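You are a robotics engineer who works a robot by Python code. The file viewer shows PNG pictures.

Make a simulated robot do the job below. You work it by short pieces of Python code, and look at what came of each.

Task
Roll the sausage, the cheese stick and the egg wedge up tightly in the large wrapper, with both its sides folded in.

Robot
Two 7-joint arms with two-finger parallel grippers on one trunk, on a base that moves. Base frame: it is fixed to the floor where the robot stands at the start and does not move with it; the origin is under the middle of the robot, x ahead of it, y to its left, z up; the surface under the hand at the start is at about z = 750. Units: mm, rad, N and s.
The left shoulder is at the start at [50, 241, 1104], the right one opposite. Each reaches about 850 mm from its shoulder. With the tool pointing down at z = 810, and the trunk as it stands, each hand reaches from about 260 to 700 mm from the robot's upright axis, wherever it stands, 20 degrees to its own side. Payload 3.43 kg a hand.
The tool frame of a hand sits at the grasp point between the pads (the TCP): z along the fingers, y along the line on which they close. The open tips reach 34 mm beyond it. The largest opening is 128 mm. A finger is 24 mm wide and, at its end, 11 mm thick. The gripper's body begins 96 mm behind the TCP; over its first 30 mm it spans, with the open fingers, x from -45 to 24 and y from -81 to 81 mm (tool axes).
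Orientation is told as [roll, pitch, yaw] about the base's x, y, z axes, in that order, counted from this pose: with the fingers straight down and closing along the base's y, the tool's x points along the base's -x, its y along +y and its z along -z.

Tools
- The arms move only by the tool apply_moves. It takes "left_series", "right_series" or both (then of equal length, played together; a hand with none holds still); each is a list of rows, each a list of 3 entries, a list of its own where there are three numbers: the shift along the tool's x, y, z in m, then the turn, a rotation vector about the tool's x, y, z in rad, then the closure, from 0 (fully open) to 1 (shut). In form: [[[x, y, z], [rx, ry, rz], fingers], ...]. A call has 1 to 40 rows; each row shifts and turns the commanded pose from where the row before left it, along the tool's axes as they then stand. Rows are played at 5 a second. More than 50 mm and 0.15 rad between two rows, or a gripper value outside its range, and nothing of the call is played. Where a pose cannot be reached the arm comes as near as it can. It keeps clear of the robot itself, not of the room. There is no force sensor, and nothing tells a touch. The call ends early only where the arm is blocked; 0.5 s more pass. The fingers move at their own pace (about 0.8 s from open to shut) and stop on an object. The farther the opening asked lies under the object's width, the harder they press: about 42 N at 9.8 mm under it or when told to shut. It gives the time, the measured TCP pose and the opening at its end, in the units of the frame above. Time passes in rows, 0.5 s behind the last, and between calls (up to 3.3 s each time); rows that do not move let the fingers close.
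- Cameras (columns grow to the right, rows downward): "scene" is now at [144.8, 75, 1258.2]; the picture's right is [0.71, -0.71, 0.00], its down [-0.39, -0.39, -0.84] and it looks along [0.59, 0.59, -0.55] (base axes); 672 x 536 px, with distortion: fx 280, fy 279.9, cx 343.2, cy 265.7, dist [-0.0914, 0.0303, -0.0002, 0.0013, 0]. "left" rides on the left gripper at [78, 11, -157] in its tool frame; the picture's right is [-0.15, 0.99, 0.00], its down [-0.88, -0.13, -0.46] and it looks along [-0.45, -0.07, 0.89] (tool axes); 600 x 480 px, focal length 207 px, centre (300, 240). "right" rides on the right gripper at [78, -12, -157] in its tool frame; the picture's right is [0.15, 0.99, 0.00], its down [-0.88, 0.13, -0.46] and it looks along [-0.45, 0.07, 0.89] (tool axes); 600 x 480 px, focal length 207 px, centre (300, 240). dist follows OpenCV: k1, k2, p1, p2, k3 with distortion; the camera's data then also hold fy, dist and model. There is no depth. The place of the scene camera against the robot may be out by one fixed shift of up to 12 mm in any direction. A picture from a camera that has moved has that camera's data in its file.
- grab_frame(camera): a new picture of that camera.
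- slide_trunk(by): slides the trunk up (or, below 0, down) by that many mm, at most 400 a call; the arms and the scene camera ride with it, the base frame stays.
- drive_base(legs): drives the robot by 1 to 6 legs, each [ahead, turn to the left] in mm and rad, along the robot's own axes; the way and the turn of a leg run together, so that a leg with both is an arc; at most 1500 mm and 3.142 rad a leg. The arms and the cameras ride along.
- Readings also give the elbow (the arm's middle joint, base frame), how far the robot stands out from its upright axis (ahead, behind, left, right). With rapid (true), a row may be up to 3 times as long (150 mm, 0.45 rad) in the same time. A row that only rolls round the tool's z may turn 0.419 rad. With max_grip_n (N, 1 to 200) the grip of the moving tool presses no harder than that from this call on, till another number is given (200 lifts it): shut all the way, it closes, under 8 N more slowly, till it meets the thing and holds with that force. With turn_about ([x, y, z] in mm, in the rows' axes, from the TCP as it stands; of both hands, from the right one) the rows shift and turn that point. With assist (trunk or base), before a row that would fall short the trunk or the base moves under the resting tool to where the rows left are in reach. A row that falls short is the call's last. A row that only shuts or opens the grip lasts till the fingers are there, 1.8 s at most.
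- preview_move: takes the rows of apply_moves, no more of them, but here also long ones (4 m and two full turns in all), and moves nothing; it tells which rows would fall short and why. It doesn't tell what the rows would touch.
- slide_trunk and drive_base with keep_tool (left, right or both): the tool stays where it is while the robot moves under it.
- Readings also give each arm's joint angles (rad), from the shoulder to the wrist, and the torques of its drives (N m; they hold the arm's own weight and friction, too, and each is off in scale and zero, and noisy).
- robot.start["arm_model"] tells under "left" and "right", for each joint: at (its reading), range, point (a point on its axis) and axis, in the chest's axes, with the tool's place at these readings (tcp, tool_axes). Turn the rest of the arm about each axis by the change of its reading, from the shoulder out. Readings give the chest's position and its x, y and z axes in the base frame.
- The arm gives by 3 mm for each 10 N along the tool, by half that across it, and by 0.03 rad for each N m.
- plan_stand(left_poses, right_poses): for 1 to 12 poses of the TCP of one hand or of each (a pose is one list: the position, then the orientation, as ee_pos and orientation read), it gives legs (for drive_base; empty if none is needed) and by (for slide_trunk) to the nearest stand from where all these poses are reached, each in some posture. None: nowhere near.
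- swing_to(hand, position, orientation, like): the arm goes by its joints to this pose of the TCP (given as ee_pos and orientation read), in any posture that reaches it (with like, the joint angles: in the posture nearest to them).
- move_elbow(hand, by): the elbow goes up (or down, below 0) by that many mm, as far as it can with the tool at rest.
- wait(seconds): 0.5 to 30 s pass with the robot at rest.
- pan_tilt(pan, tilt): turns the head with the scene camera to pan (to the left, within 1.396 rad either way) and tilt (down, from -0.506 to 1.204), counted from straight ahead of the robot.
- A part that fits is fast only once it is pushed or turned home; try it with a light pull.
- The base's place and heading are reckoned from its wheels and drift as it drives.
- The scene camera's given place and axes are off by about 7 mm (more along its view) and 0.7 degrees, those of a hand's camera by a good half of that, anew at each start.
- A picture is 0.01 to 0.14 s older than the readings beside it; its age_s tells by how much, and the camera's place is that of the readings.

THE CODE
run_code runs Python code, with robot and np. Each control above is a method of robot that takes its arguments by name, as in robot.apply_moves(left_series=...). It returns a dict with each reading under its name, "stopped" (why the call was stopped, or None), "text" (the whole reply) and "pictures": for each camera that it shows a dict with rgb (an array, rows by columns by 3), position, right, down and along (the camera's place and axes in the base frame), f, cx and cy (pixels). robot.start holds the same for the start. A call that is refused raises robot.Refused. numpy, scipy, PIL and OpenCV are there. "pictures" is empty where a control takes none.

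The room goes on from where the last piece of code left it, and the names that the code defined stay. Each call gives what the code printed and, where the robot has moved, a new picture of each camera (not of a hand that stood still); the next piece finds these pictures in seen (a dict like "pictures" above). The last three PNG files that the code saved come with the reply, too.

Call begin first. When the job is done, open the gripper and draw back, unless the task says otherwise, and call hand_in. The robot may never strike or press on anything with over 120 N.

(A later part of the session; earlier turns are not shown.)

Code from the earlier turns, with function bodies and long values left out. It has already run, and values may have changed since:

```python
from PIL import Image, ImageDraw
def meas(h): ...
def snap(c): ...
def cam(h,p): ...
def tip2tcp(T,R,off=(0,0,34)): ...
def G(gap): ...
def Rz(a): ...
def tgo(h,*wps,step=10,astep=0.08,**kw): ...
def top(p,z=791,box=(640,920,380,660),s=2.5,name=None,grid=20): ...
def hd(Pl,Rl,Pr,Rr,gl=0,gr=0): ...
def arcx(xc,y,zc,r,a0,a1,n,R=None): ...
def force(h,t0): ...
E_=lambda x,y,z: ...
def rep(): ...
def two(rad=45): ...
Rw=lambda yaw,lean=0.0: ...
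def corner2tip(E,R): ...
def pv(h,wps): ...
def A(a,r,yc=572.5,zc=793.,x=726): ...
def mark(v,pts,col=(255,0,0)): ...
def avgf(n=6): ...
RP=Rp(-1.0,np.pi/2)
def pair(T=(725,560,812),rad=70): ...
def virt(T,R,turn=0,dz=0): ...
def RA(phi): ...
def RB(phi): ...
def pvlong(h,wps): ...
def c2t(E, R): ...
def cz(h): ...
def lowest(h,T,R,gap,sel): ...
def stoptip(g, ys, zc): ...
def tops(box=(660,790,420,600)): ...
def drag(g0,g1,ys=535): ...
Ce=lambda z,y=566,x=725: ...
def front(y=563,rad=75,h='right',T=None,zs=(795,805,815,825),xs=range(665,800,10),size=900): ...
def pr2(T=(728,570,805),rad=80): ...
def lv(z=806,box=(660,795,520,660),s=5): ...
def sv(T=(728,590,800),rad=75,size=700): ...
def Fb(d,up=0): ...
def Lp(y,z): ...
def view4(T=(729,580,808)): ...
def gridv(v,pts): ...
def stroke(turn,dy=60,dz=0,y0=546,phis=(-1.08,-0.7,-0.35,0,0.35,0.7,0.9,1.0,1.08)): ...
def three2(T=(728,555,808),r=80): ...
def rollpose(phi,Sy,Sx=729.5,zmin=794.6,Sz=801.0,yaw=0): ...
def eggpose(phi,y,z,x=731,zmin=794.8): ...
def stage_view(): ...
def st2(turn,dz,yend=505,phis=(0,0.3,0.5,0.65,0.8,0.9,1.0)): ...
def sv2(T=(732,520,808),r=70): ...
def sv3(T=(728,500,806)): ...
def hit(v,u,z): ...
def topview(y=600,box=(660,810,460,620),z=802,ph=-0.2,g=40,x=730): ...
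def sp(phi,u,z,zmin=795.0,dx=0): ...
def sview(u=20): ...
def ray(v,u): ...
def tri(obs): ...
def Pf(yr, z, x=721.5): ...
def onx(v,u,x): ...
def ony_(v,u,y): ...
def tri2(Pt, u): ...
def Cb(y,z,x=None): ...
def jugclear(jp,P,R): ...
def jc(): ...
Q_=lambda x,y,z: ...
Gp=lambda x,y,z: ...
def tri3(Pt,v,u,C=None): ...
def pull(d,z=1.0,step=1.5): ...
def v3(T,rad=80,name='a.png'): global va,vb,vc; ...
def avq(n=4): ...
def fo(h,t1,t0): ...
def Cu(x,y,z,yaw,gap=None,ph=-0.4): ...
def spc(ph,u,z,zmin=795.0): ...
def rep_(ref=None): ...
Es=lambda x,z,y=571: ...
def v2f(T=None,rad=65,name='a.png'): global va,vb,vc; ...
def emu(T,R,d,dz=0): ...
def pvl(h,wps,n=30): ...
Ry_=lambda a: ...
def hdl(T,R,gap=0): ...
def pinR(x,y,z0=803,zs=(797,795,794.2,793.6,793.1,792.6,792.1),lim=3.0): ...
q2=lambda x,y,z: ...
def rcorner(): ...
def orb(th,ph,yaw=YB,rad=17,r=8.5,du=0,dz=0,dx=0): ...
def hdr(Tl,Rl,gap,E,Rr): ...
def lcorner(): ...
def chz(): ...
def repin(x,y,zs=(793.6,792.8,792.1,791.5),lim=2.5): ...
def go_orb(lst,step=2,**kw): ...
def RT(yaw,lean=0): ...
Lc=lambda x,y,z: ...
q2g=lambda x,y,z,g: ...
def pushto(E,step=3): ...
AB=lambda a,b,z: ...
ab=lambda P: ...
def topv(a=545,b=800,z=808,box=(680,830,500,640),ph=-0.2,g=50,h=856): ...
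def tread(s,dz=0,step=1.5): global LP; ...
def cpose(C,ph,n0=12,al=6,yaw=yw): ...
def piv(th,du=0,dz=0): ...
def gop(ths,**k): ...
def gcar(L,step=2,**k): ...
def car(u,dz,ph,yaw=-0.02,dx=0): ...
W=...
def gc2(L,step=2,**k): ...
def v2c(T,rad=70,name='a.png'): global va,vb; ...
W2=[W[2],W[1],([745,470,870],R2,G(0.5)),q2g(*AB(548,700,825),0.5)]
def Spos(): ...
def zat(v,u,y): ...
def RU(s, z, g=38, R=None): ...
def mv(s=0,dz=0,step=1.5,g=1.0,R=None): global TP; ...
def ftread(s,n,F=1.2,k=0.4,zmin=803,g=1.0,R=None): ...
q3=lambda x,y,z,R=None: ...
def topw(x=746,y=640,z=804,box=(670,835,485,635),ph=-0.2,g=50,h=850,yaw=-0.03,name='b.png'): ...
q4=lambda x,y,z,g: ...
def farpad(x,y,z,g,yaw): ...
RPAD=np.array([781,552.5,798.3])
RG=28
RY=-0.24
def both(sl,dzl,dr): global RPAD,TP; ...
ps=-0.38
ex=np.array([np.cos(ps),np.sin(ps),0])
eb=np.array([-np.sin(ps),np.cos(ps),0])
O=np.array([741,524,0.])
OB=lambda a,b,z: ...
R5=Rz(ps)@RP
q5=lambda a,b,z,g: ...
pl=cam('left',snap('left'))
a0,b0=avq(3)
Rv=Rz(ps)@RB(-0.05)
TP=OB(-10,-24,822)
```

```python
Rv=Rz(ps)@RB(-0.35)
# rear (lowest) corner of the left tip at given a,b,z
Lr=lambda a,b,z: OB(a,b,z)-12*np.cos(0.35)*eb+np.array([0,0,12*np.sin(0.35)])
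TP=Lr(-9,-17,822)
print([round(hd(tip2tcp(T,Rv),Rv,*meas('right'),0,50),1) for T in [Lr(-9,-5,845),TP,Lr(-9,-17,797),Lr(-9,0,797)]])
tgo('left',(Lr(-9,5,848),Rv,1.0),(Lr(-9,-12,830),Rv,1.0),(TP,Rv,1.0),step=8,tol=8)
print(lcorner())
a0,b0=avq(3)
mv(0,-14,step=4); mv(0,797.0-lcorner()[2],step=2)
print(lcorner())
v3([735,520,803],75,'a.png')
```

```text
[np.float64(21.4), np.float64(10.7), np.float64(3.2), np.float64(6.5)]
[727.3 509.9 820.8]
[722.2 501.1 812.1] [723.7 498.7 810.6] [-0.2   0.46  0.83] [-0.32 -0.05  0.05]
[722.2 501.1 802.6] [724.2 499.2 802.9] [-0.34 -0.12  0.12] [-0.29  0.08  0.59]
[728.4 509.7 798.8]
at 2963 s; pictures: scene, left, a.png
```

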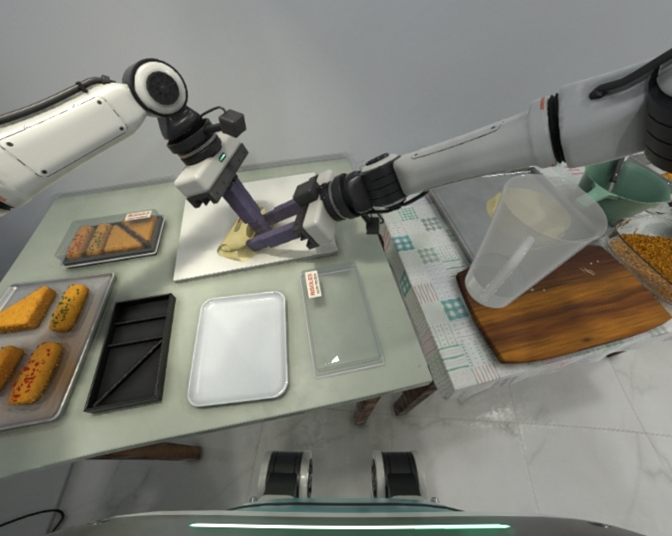

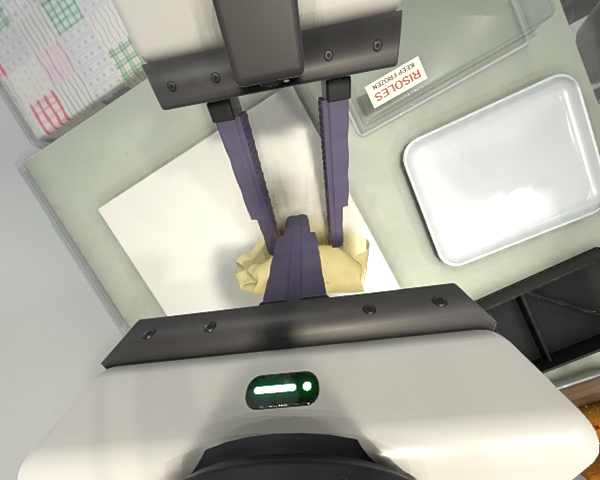

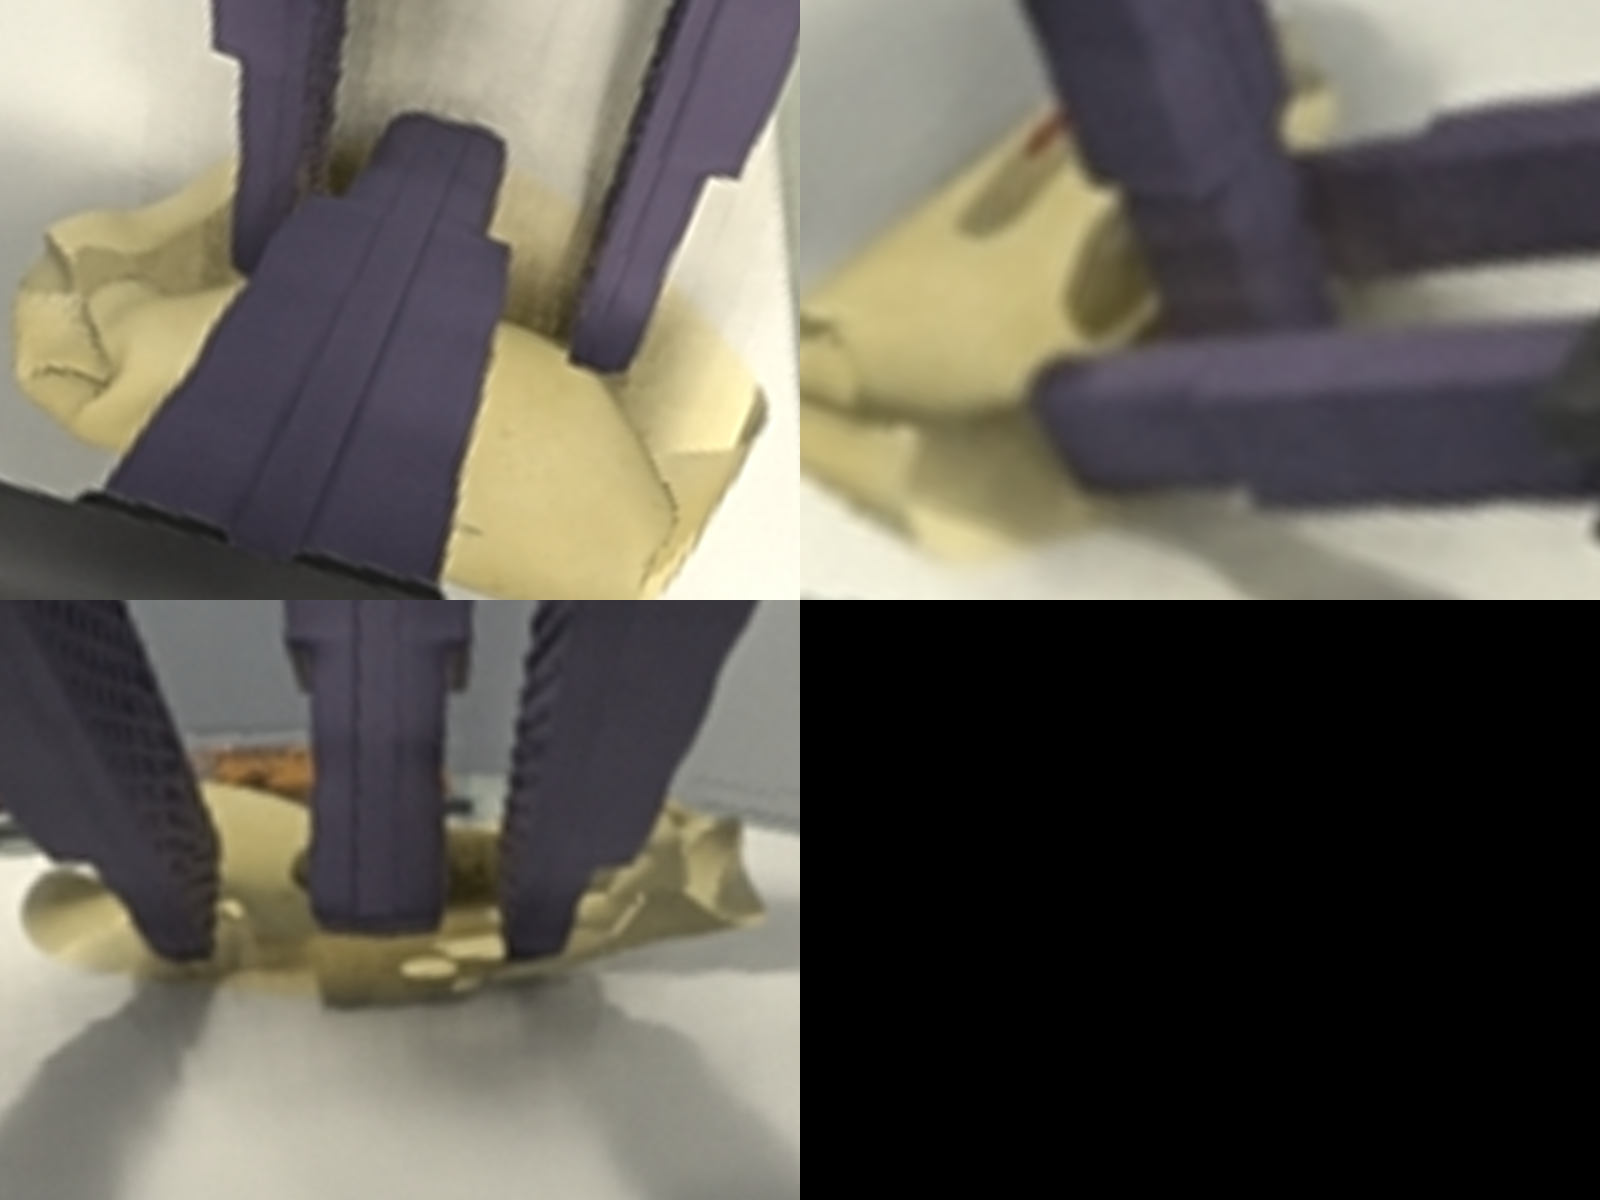

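```python
mv(0,-1.2)
for i in range(7):
    f=mv(3,0,step=1.5)
    if f@eb>1.2: break
a1,b1=avq(3); print(fo('left',a1,a0),fo('right',b1,b0),rcorner(),lcorner())
v3([742,535,803],75,'a.png')
pl=cam('left',snap('left')); top(pl,805,(660,825,465,615),5.5,None,10).save('b.png')
```

```text
[722.2 501.1 801.4] [724.4 498.8 800.4] [-0.57  0.11  0.3 ] [ 0.91  1.13 -1.  ]
[723.3 503.9 801.4] [724.5 503.3 800.5] [-0.09 -0.33  0.03] [ 0.34  0.14 -0.09]
[724.4 506.7 801.4] [726.1 504.9 800.8] [-0.23  0.17  0.42] [0.19 0.37 0.18]
[725.5 509.4 801.4] [726.6 507.7 801. ] [-0.2   0.39 -0.03] [-0.69 -0.37  0.34]
[726.6 512.2 801.4] [728.  509.4 800.5] [-0.15  0.65  0.12] [ 0.43  0.83 -0.76]
[727.7 515.  801.4] [727.3 511.9 799.7] [-0.07  0.67  0.03] [ 1.69  1.35 -0.87]
[728.8 517.8 801.4] [729.9 516.5 800.1] [ 0.22  0.48 -0.15] [-0.48 -0.18 -0.37]
[729.9 520.6 801.4] [730.2 518.  801.9] [-0.27  1.48  0.73] [-0.01  0.16 -0.06]
[ 0.02  0.81 -0.13] [ 0.26  0.06 -0.07] [723.9 512.9 793.8] [734.4 528.6 797.9]
at 2976 s; pictures: scene, left, a.png, b.png
```

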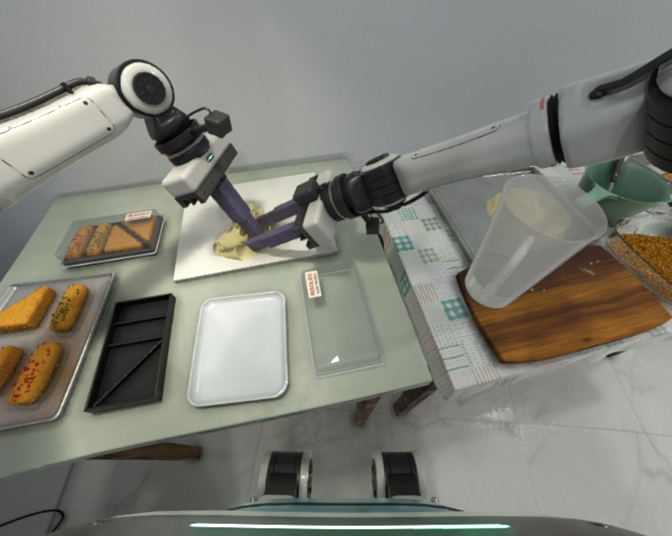

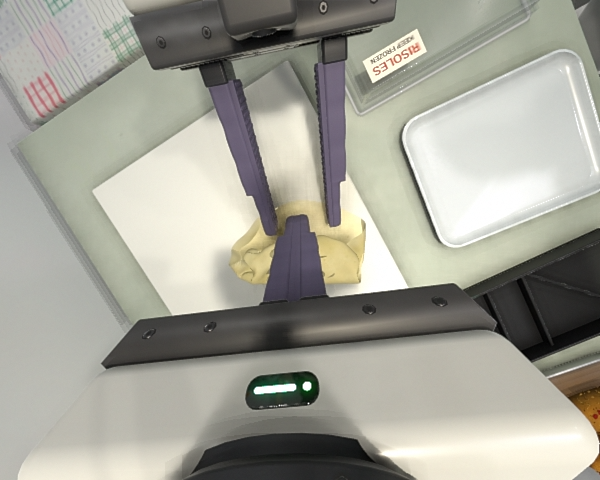

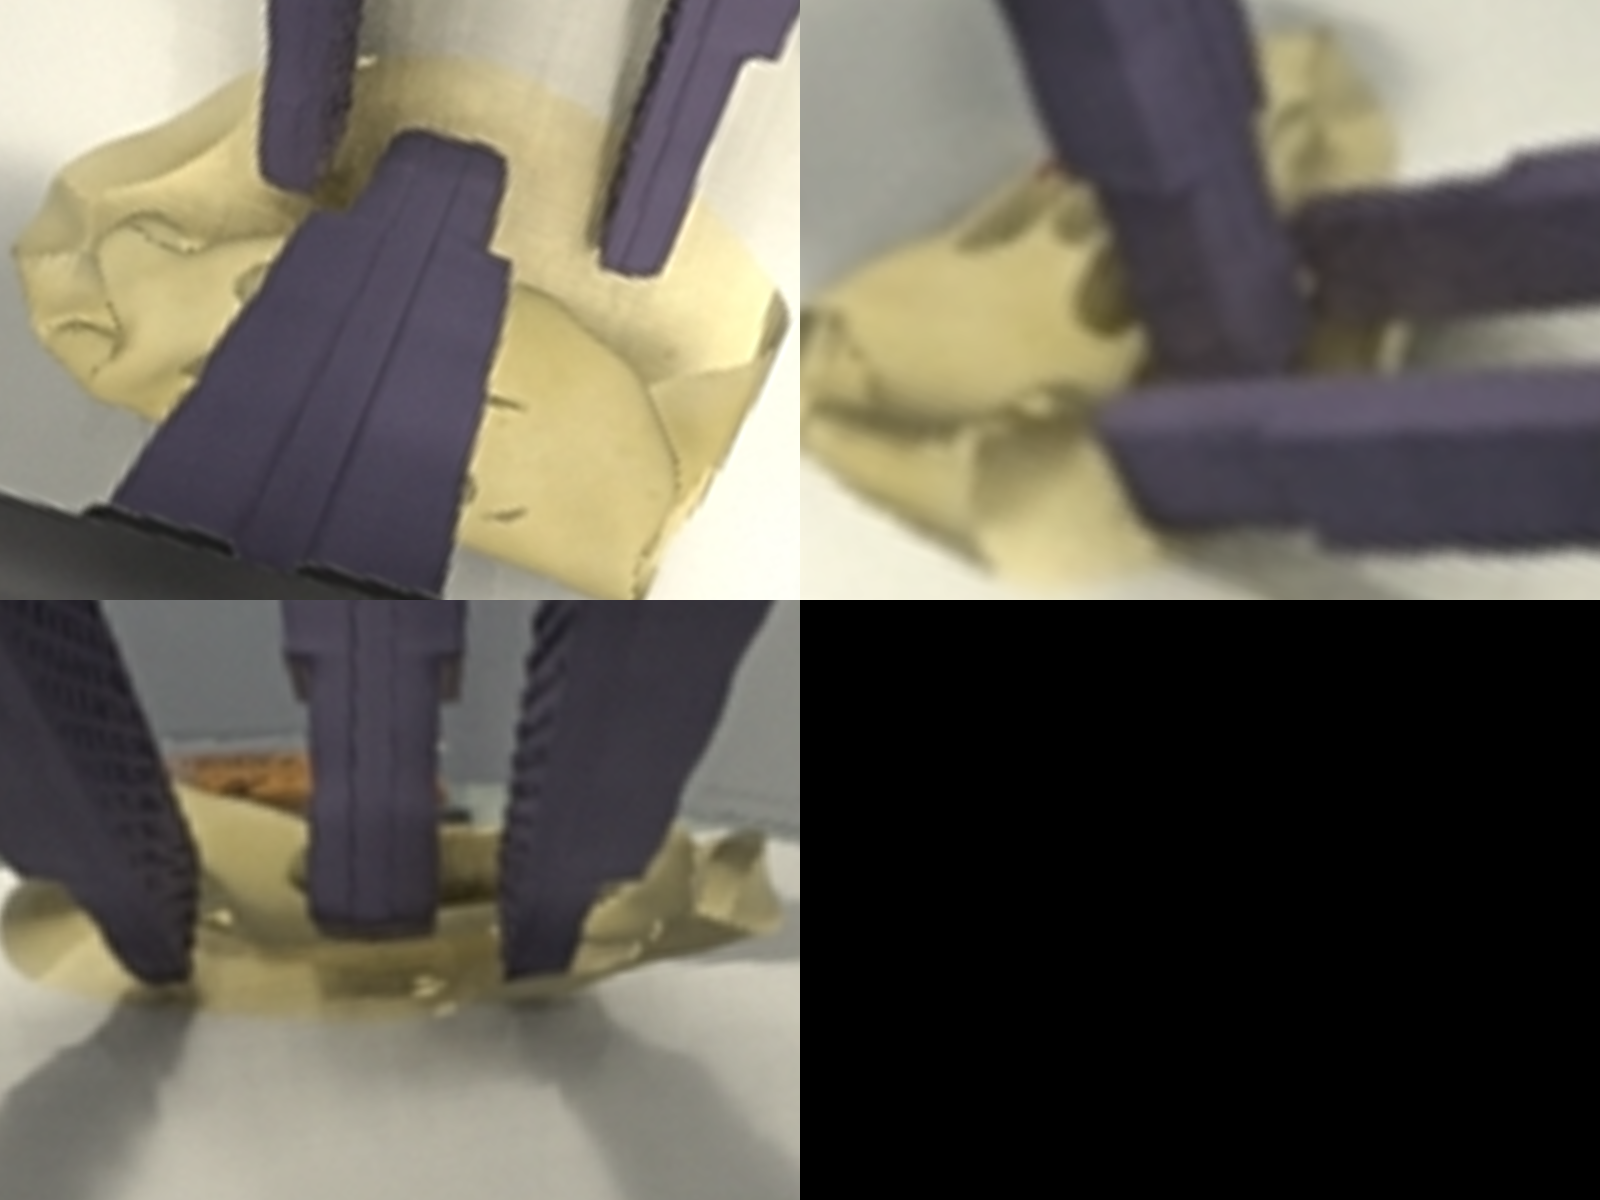

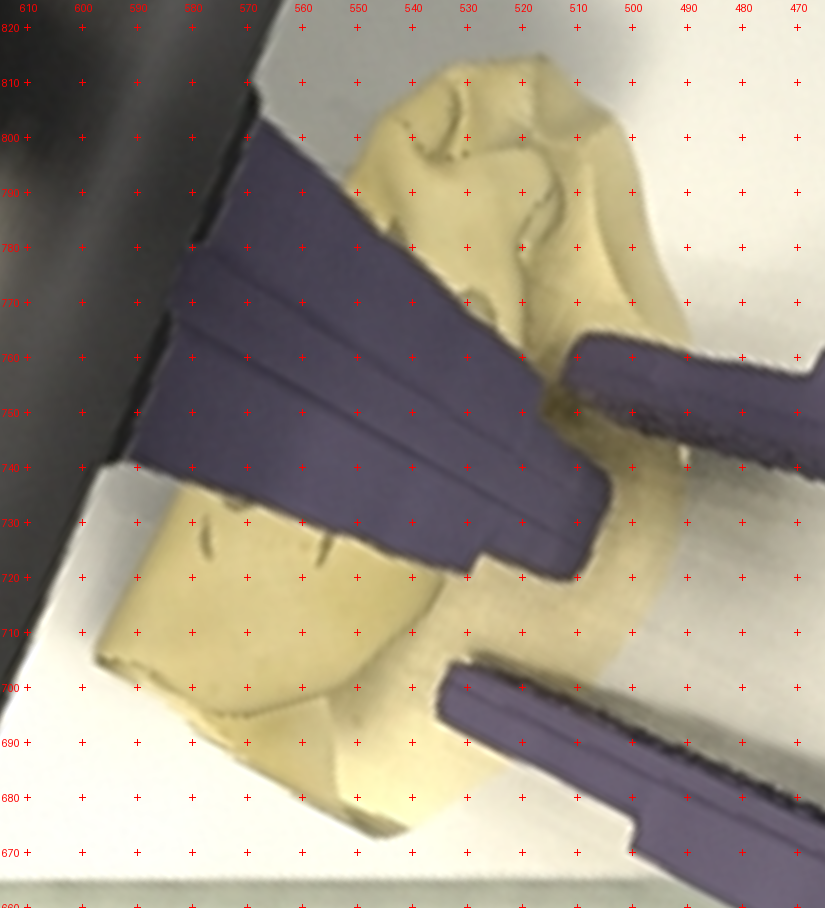

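```python
mv(3,0,step=1.0); a1,b1=avq(3); print(fo('left',a1,a0),fo('right',b1,b0))
mv(-7,0,step=1.5); mv(-4,5,step=2); mv(4,30,step=5)
pl=topw(762,605,z=805,box=(660,825,465,615),yaw=-0.35)
v3([745,545,805],75,'a.png')
```

```text
[731.1 523.4 801.4] [732.  522.2 801.1] [ 0.35  0.85 -0.31] [-0.69 -0.72  0.31]
[ 0.22  0.79 -0.29] [ 0.14 -0.18  0.14]
[728.5 516.9 801.4] [729.5 513.8 801.9] [-0.52  0.83  0.31] [ 0.38  0.56 -0.26]
[727.  513.2 806.4] [728.1 511.9 806.4] [-0.39  0.48 -0.  ] [-0.08 -0.23  0.74]
[728.5 516.9 836.4] [729.4 514.6 835.4] [ 0.15 -0.46 -0.41] [ 1.28  0.32 -0.47]
[ 737.  569. 1057.]
at 2991 s; pictures: scene, left, b.png, a.png
```

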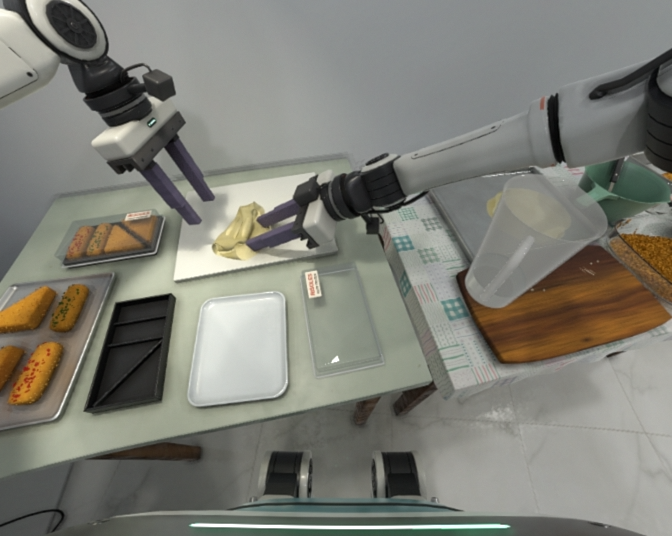

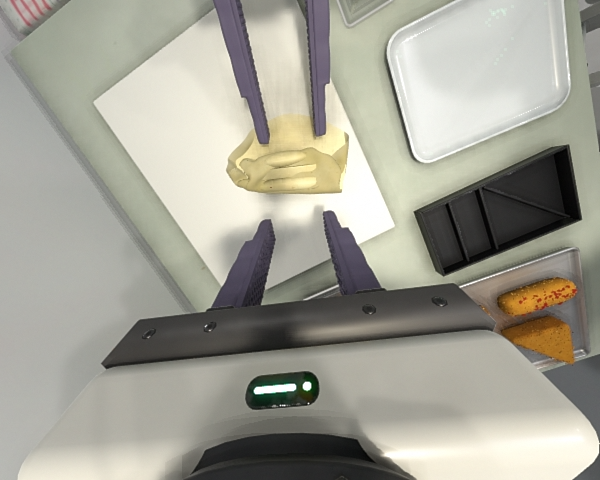

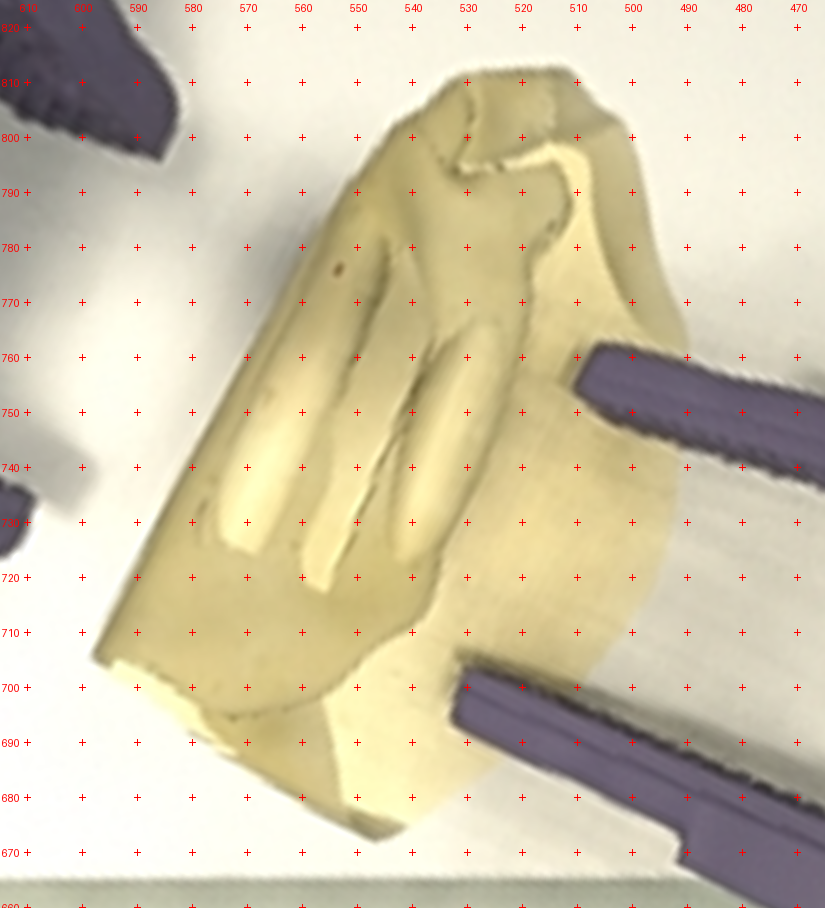

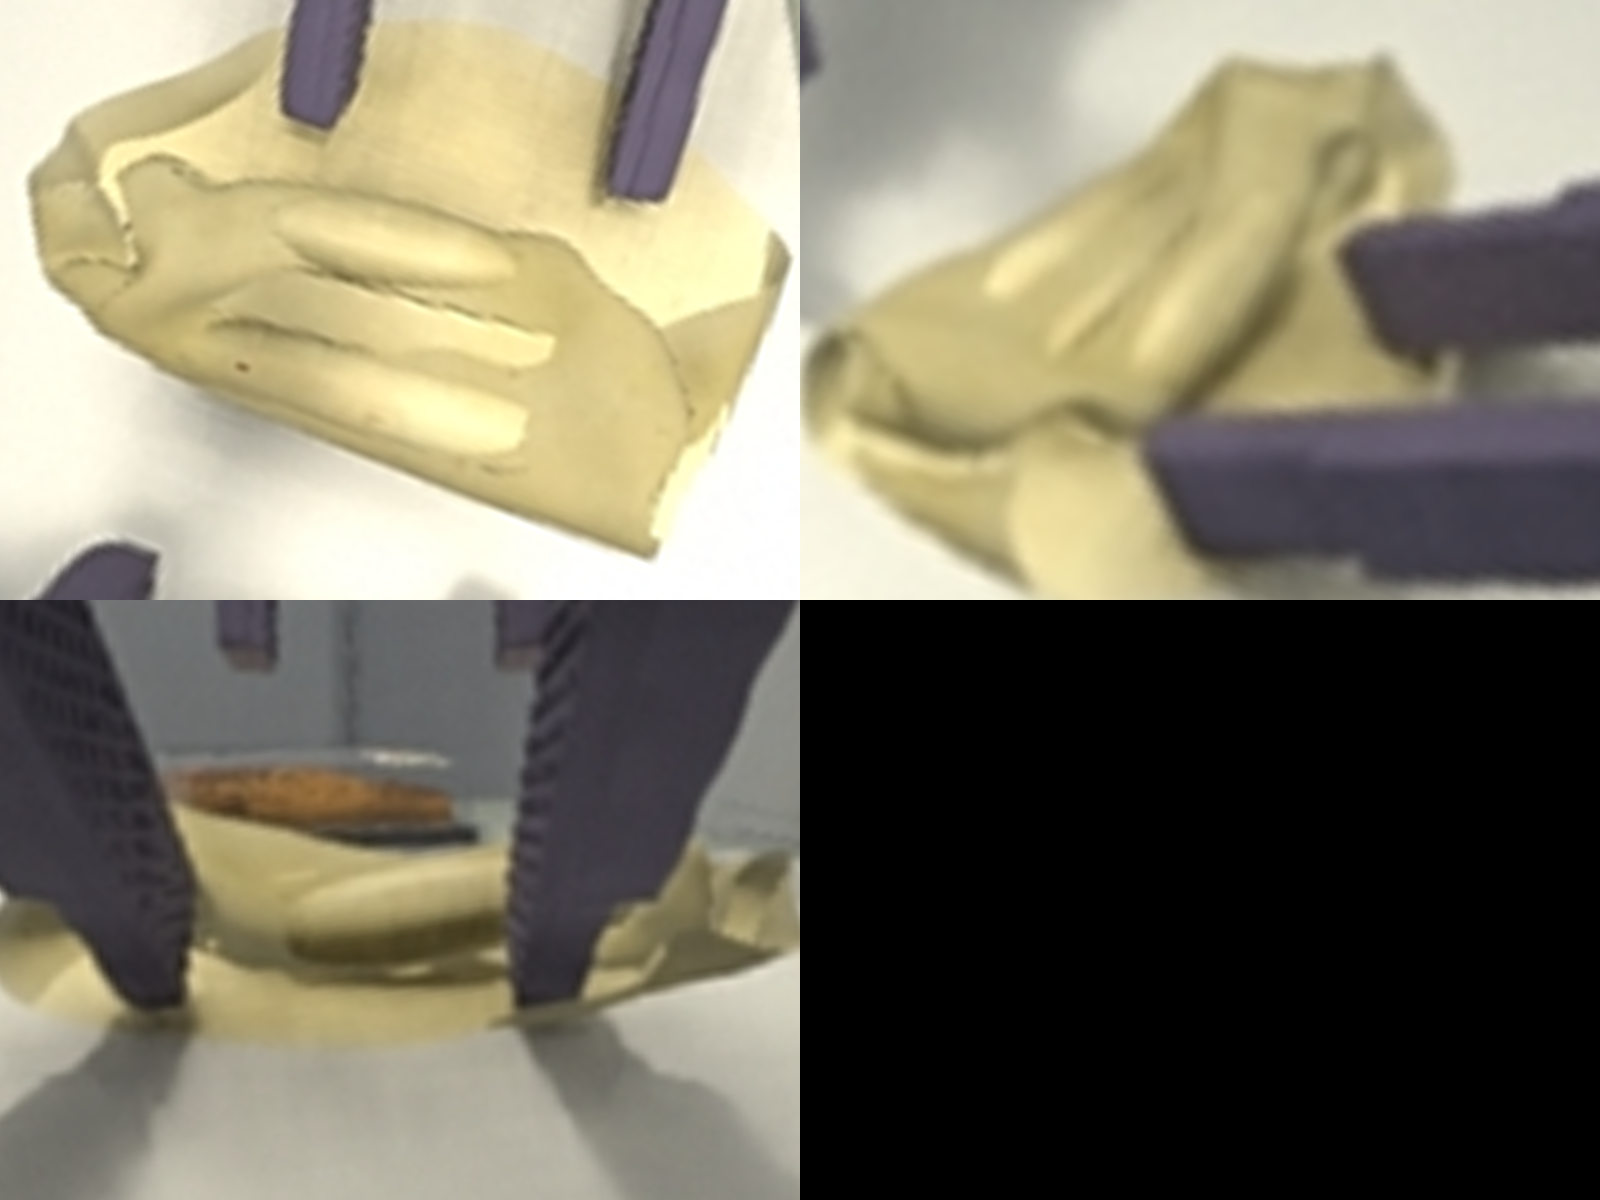

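```python
tgo('right',q5(-10,-19,803,50),q5(-8,-50,812,50),q5(0,-85,822,80),step=4,check=False,tol=8)
print(jc()[0])
ps=-0.42
ex=np.array([np.cos(ps),np.sin(ps),0]); eb=np.array([-np.sin(ps),np.cos(ps),0]); fb=eb.copy()
Rv=Rz(ps)@RB(0.0); g30=G(26)
def stroke_down(Sc,back=7,F=2.0,z0=820):
    global TP,a0,b0
    TP=np.array([Sc[0],Sc[1],z0])+eb*back
    tgo('left',(TP+[0,0,16],Rv,g30),(TP,Rv,g30),step=8,tol=8)
    a0,b0=avq(3)
    for i in range(12):
        f=mv(0,-3.5 if i<2 else -1.0,g=g30)
        if f[2]<-F: break
stroke_down((752,562))
v3([748,548,805],75,'a.png')
```

```text
(15, 6)
[754.9 568.4 816.5] [757.1 565.4 815.2] [ 0.02 -0.    0.2 ] [ 0.01 -0.06  0.29]
[754.9 568.4 813. ] [756.  565.3 811.5] [-0.09 -0.17 -0.47] [ 0.89  1.04 -0.46]
[754.9 568.4 812. ] [755.7 566.8 809.7] [ 0.29 -0.37 -1.22] [-0.59  0.25  0.62]
[754.9 568.4 811. ] [755.4 566.7 809.4] [ 0.61 -0.17 -2.55] [-1.17 -0.94  1.06]
at 3003 s; pictures: scene, right, left, a.png
```

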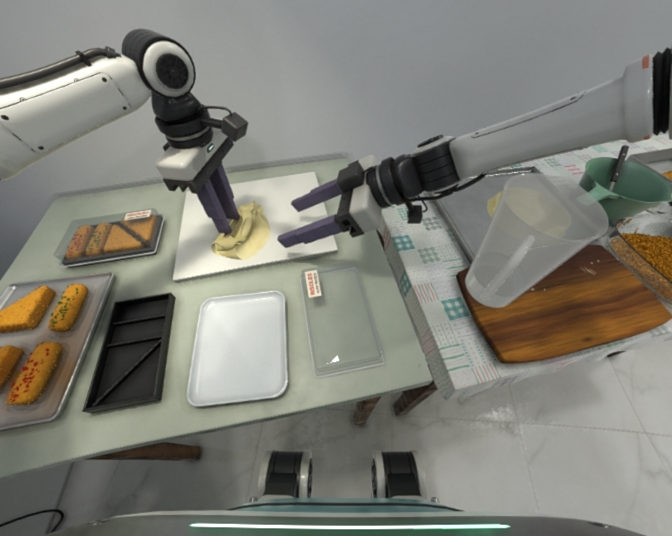

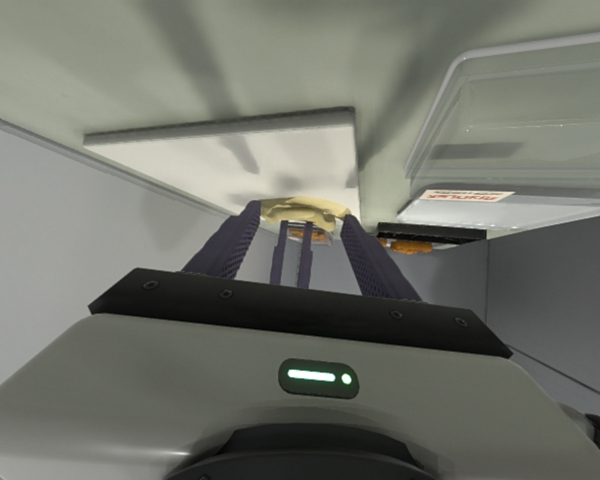

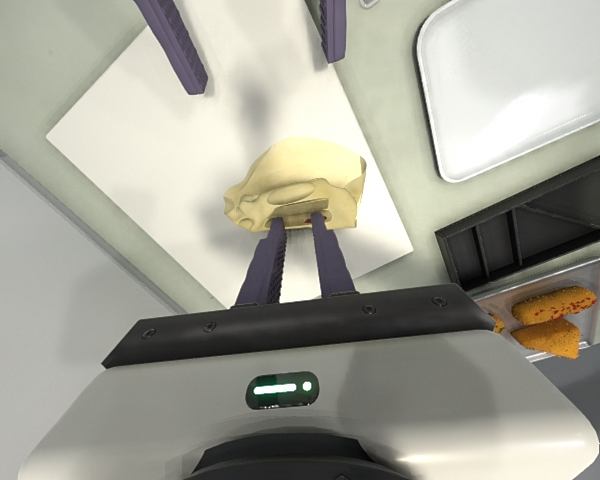

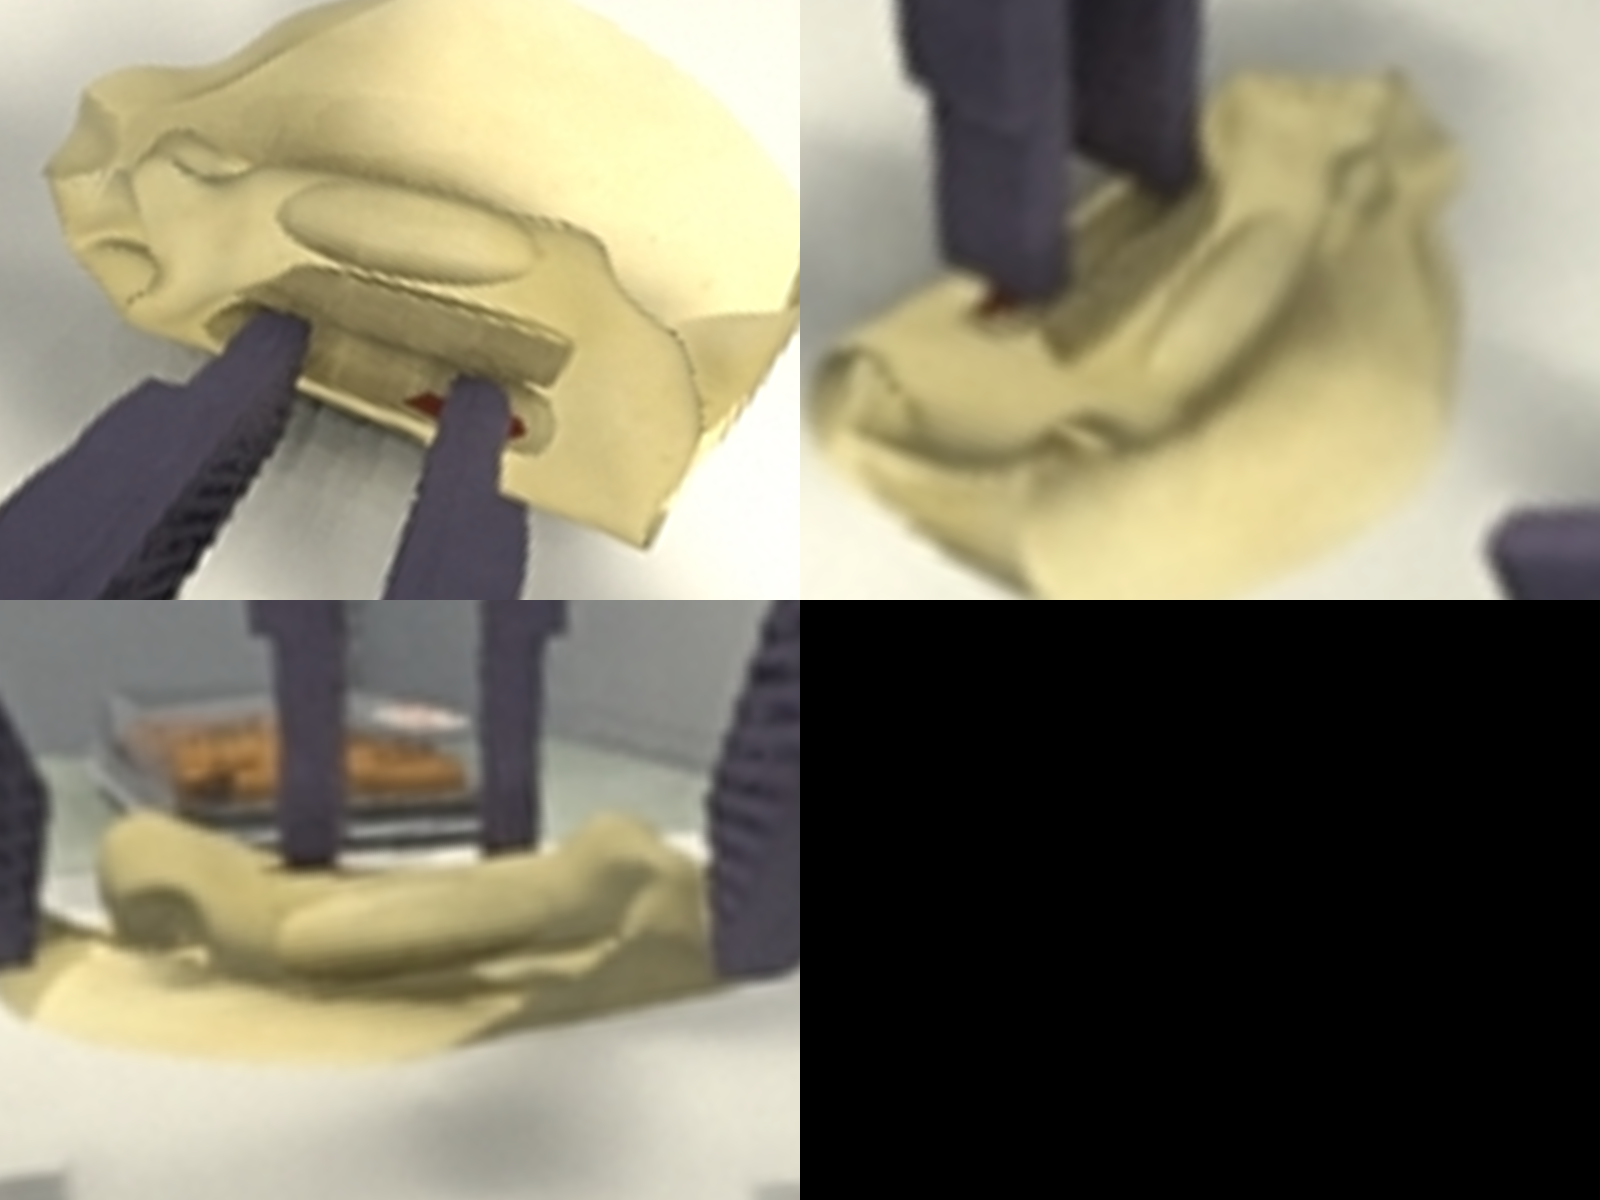

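```python
import inspect
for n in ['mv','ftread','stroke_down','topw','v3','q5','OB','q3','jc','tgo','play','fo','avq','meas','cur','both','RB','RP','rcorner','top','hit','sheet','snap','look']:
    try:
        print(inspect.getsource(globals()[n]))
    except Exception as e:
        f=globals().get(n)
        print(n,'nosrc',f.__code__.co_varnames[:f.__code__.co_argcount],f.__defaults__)
print(TP,fb,eb,g30,W,W2)
print(jc())
```

```text
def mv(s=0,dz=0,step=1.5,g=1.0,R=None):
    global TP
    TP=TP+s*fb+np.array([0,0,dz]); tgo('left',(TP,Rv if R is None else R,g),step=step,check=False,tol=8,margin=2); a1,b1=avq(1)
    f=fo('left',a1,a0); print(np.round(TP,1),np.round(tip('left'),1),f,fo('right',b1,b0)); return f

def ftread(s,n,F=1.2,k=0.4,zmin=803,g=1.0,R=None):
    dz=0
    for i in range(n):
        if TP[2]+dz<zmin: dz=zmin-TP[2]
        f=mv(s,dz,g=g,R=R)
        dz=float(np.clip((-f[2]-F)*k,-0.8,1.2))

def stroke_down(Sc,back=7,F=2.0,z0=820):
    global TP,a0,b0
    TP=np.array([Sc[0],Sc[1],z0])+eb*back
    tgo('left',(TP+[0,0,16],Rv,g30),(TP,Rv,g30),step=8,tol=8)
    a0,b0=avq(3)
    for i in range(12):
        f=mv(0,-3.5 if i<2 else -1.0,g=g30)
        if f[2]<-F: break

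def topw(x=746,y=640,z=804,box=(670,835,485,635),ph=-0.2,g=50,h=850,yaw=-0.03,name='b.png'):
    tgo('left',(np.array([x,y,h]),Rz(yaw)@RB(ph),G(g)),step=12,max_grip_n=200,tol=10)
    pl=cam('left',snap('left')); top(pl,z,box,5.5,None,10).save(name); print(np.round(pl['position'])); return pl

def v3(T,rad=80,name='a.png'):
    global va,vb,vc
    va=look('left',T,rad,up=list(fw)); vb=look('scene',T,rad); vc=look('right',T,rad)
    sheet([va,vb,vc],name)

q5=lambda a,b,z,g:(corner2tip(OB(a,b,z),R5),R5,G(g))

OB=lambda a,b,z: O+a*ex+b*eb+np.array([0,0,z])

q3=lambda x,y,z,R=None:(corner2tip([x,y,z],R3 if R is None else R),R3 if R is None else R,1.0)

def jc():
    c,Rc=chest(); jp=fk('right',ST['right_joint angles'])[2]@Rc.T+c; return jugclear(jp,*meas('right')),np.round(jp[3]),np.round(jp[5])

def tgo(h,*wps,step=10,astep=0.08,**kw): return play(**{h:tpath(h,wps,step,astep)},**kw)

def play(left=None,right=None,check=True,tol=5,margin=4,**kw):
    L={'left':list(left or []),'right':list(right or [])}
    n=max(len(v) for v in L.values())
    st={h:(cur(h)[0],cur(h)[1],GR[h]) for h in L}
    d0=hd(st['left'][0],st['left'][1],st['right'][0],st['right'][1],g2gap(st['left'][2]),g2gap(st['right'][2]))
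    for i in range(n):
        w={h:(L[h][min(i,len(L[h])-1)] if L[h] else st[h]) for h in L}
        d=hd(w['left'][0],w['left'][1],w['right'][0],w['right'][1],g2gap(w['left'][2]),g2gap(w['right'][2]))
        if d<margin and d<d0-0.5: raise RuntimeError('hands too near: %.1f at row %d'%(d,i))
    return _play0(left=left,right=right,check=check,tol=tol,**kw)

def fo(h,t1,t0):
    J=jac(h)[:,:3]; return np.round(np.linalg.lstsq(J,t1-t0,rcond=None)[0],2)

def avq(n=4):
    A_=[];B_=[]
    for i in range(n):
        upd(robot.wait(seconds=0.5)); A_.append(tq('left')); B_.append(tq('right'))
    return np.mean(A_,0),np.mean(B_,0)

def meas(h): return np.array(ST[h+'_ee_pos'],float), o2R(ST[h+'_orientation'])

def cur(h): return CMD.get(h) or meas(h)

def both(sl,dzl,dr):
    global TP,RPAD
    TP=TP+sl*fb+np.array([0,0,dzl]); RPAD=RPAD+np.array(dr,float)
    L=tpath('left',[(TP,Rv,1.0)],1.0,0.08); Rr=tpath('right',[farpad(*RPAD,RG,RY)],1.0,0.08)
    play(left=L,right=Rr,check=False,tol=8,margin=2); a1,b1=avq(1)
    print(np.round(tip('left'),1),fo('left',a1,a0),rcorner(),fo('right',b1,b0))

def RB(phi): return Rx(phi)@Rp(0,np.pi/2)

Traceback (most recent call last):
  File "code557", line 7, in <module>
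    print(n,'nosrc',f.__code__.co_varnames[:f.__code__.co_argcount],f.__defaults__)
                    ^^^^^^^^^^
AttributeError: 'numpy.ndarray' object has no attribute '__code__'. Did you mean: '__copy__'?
at 3003 s; pictures: none, as the robot has not moved
```

```python
print(TP,fb,eb,ex,O,g30)
print([np.round(w[0]) for w in W],[np.round(w[0]) for w in W2])
print(jc(), meas('right'), rcorner())
v3(np.array([745,545,800]),110)
```

```text
[754.854 568.392 811.   ] [0.408 0.913 0.   ] [0.408 0.913 0.   ] [ 0.913 -0.408  0.   ] [741. 524.   0.] 0.796875
[array([745, 470, 870]), array([770, 400, 950]), array([ 800,  300, 1040]), array([ 790,  200, 1100])] [array([ 800,  300, 1040]), array([770, 400, 950]), array([745, 470, 870]), array([732., 513., 835.])]
((15, 6), array([ 438.,   99., 1160.]), array([628., 242., 976.])) (array([700.2, 425.9, 848.7]), array([[-0.201, -0.929,  0.31 ],
       [-0.497,  0.369,  0.785],
       [-0.844,  0.004, -0.536]])) [708.3 446.6 820.3]
at 3003 s; pictures: a.png
```

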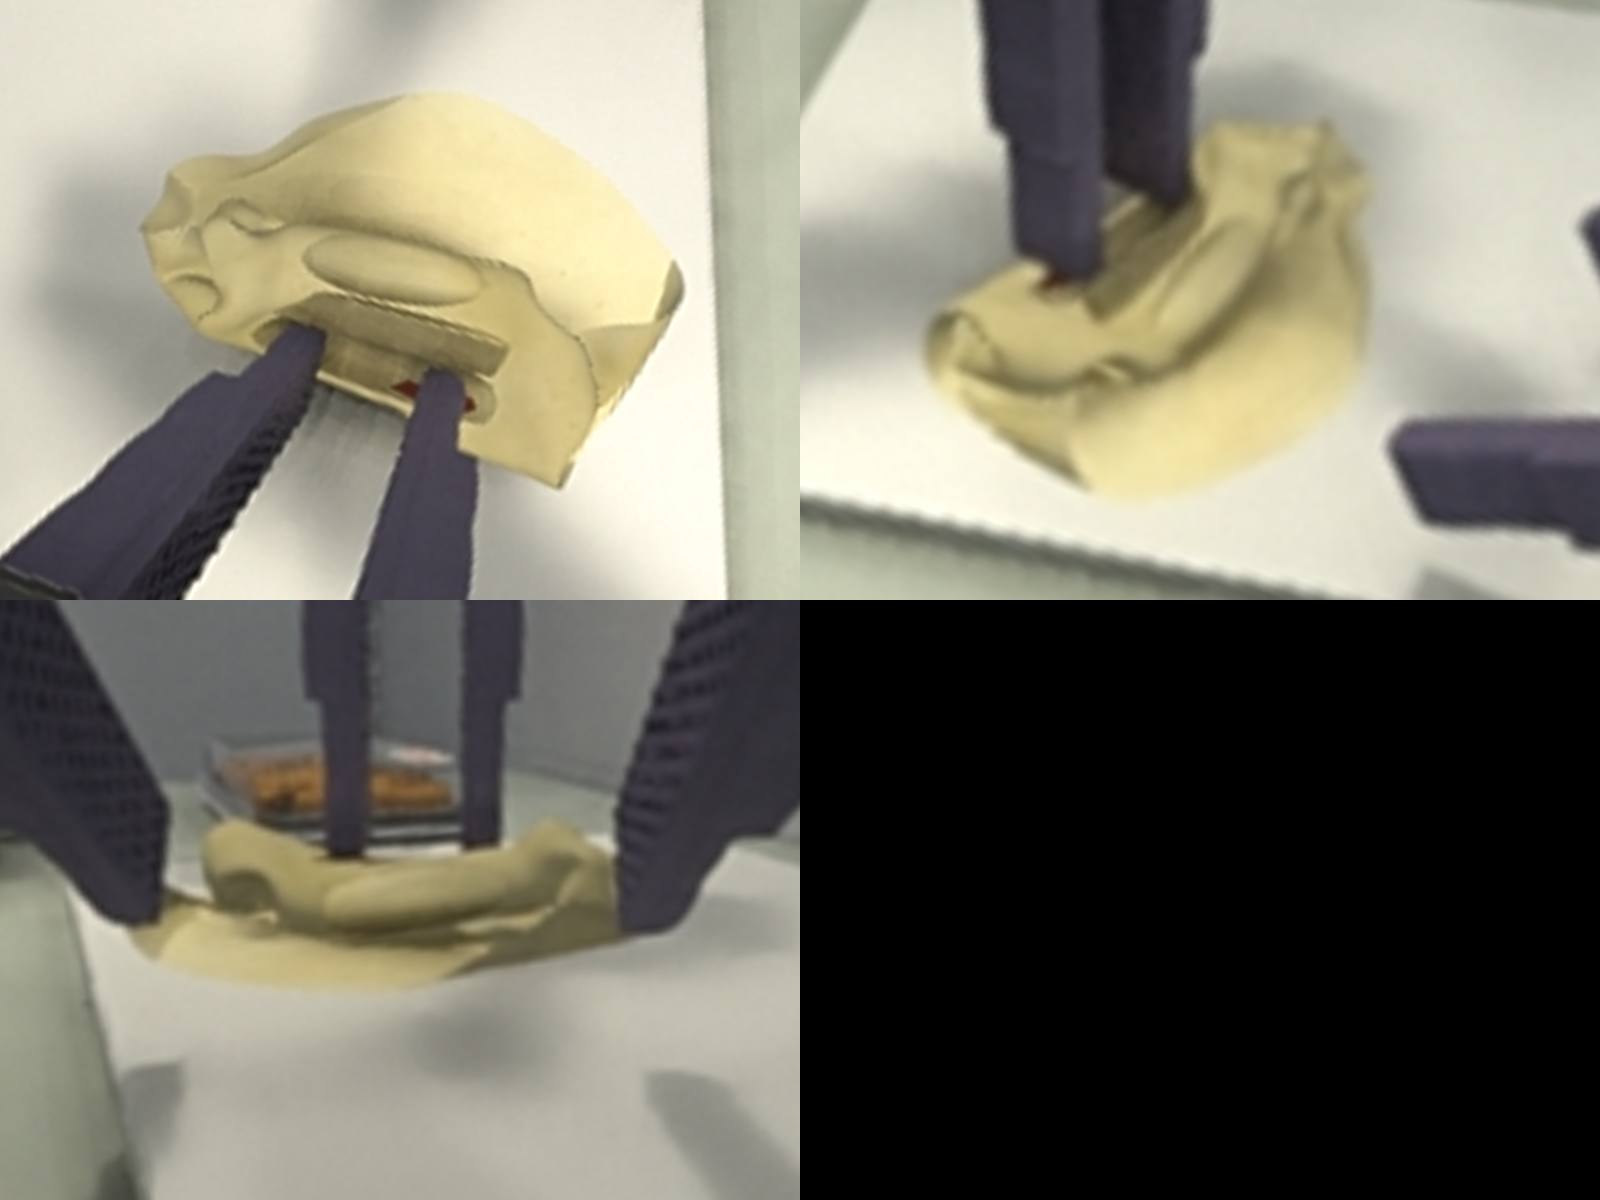

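```python
print(q5(0,-85,822,80)[0])
Rr=Rz(0.12)@R5
Tr=corner2tip([725,440,838],Rr)
P=tip2tcp(Tr,Rr)
print(P)
tgo('right',(Tr,Rr,G(80)),step=6,tol=8)
print(jc(),rcorner())
p=snap('scene'); Image.fromarray(p['rgb']).resize((1344,1072)).save('b.png')
```

```text
[708.745 452.409 832.098]
[719.312 418.617 866.468]
((34, 23), array([ 448.,  122., 1166.]), array([669., 228., 993.])) [723.1 442.2 835.6]
at 3005 s; pictures: scene, right, b.png
```

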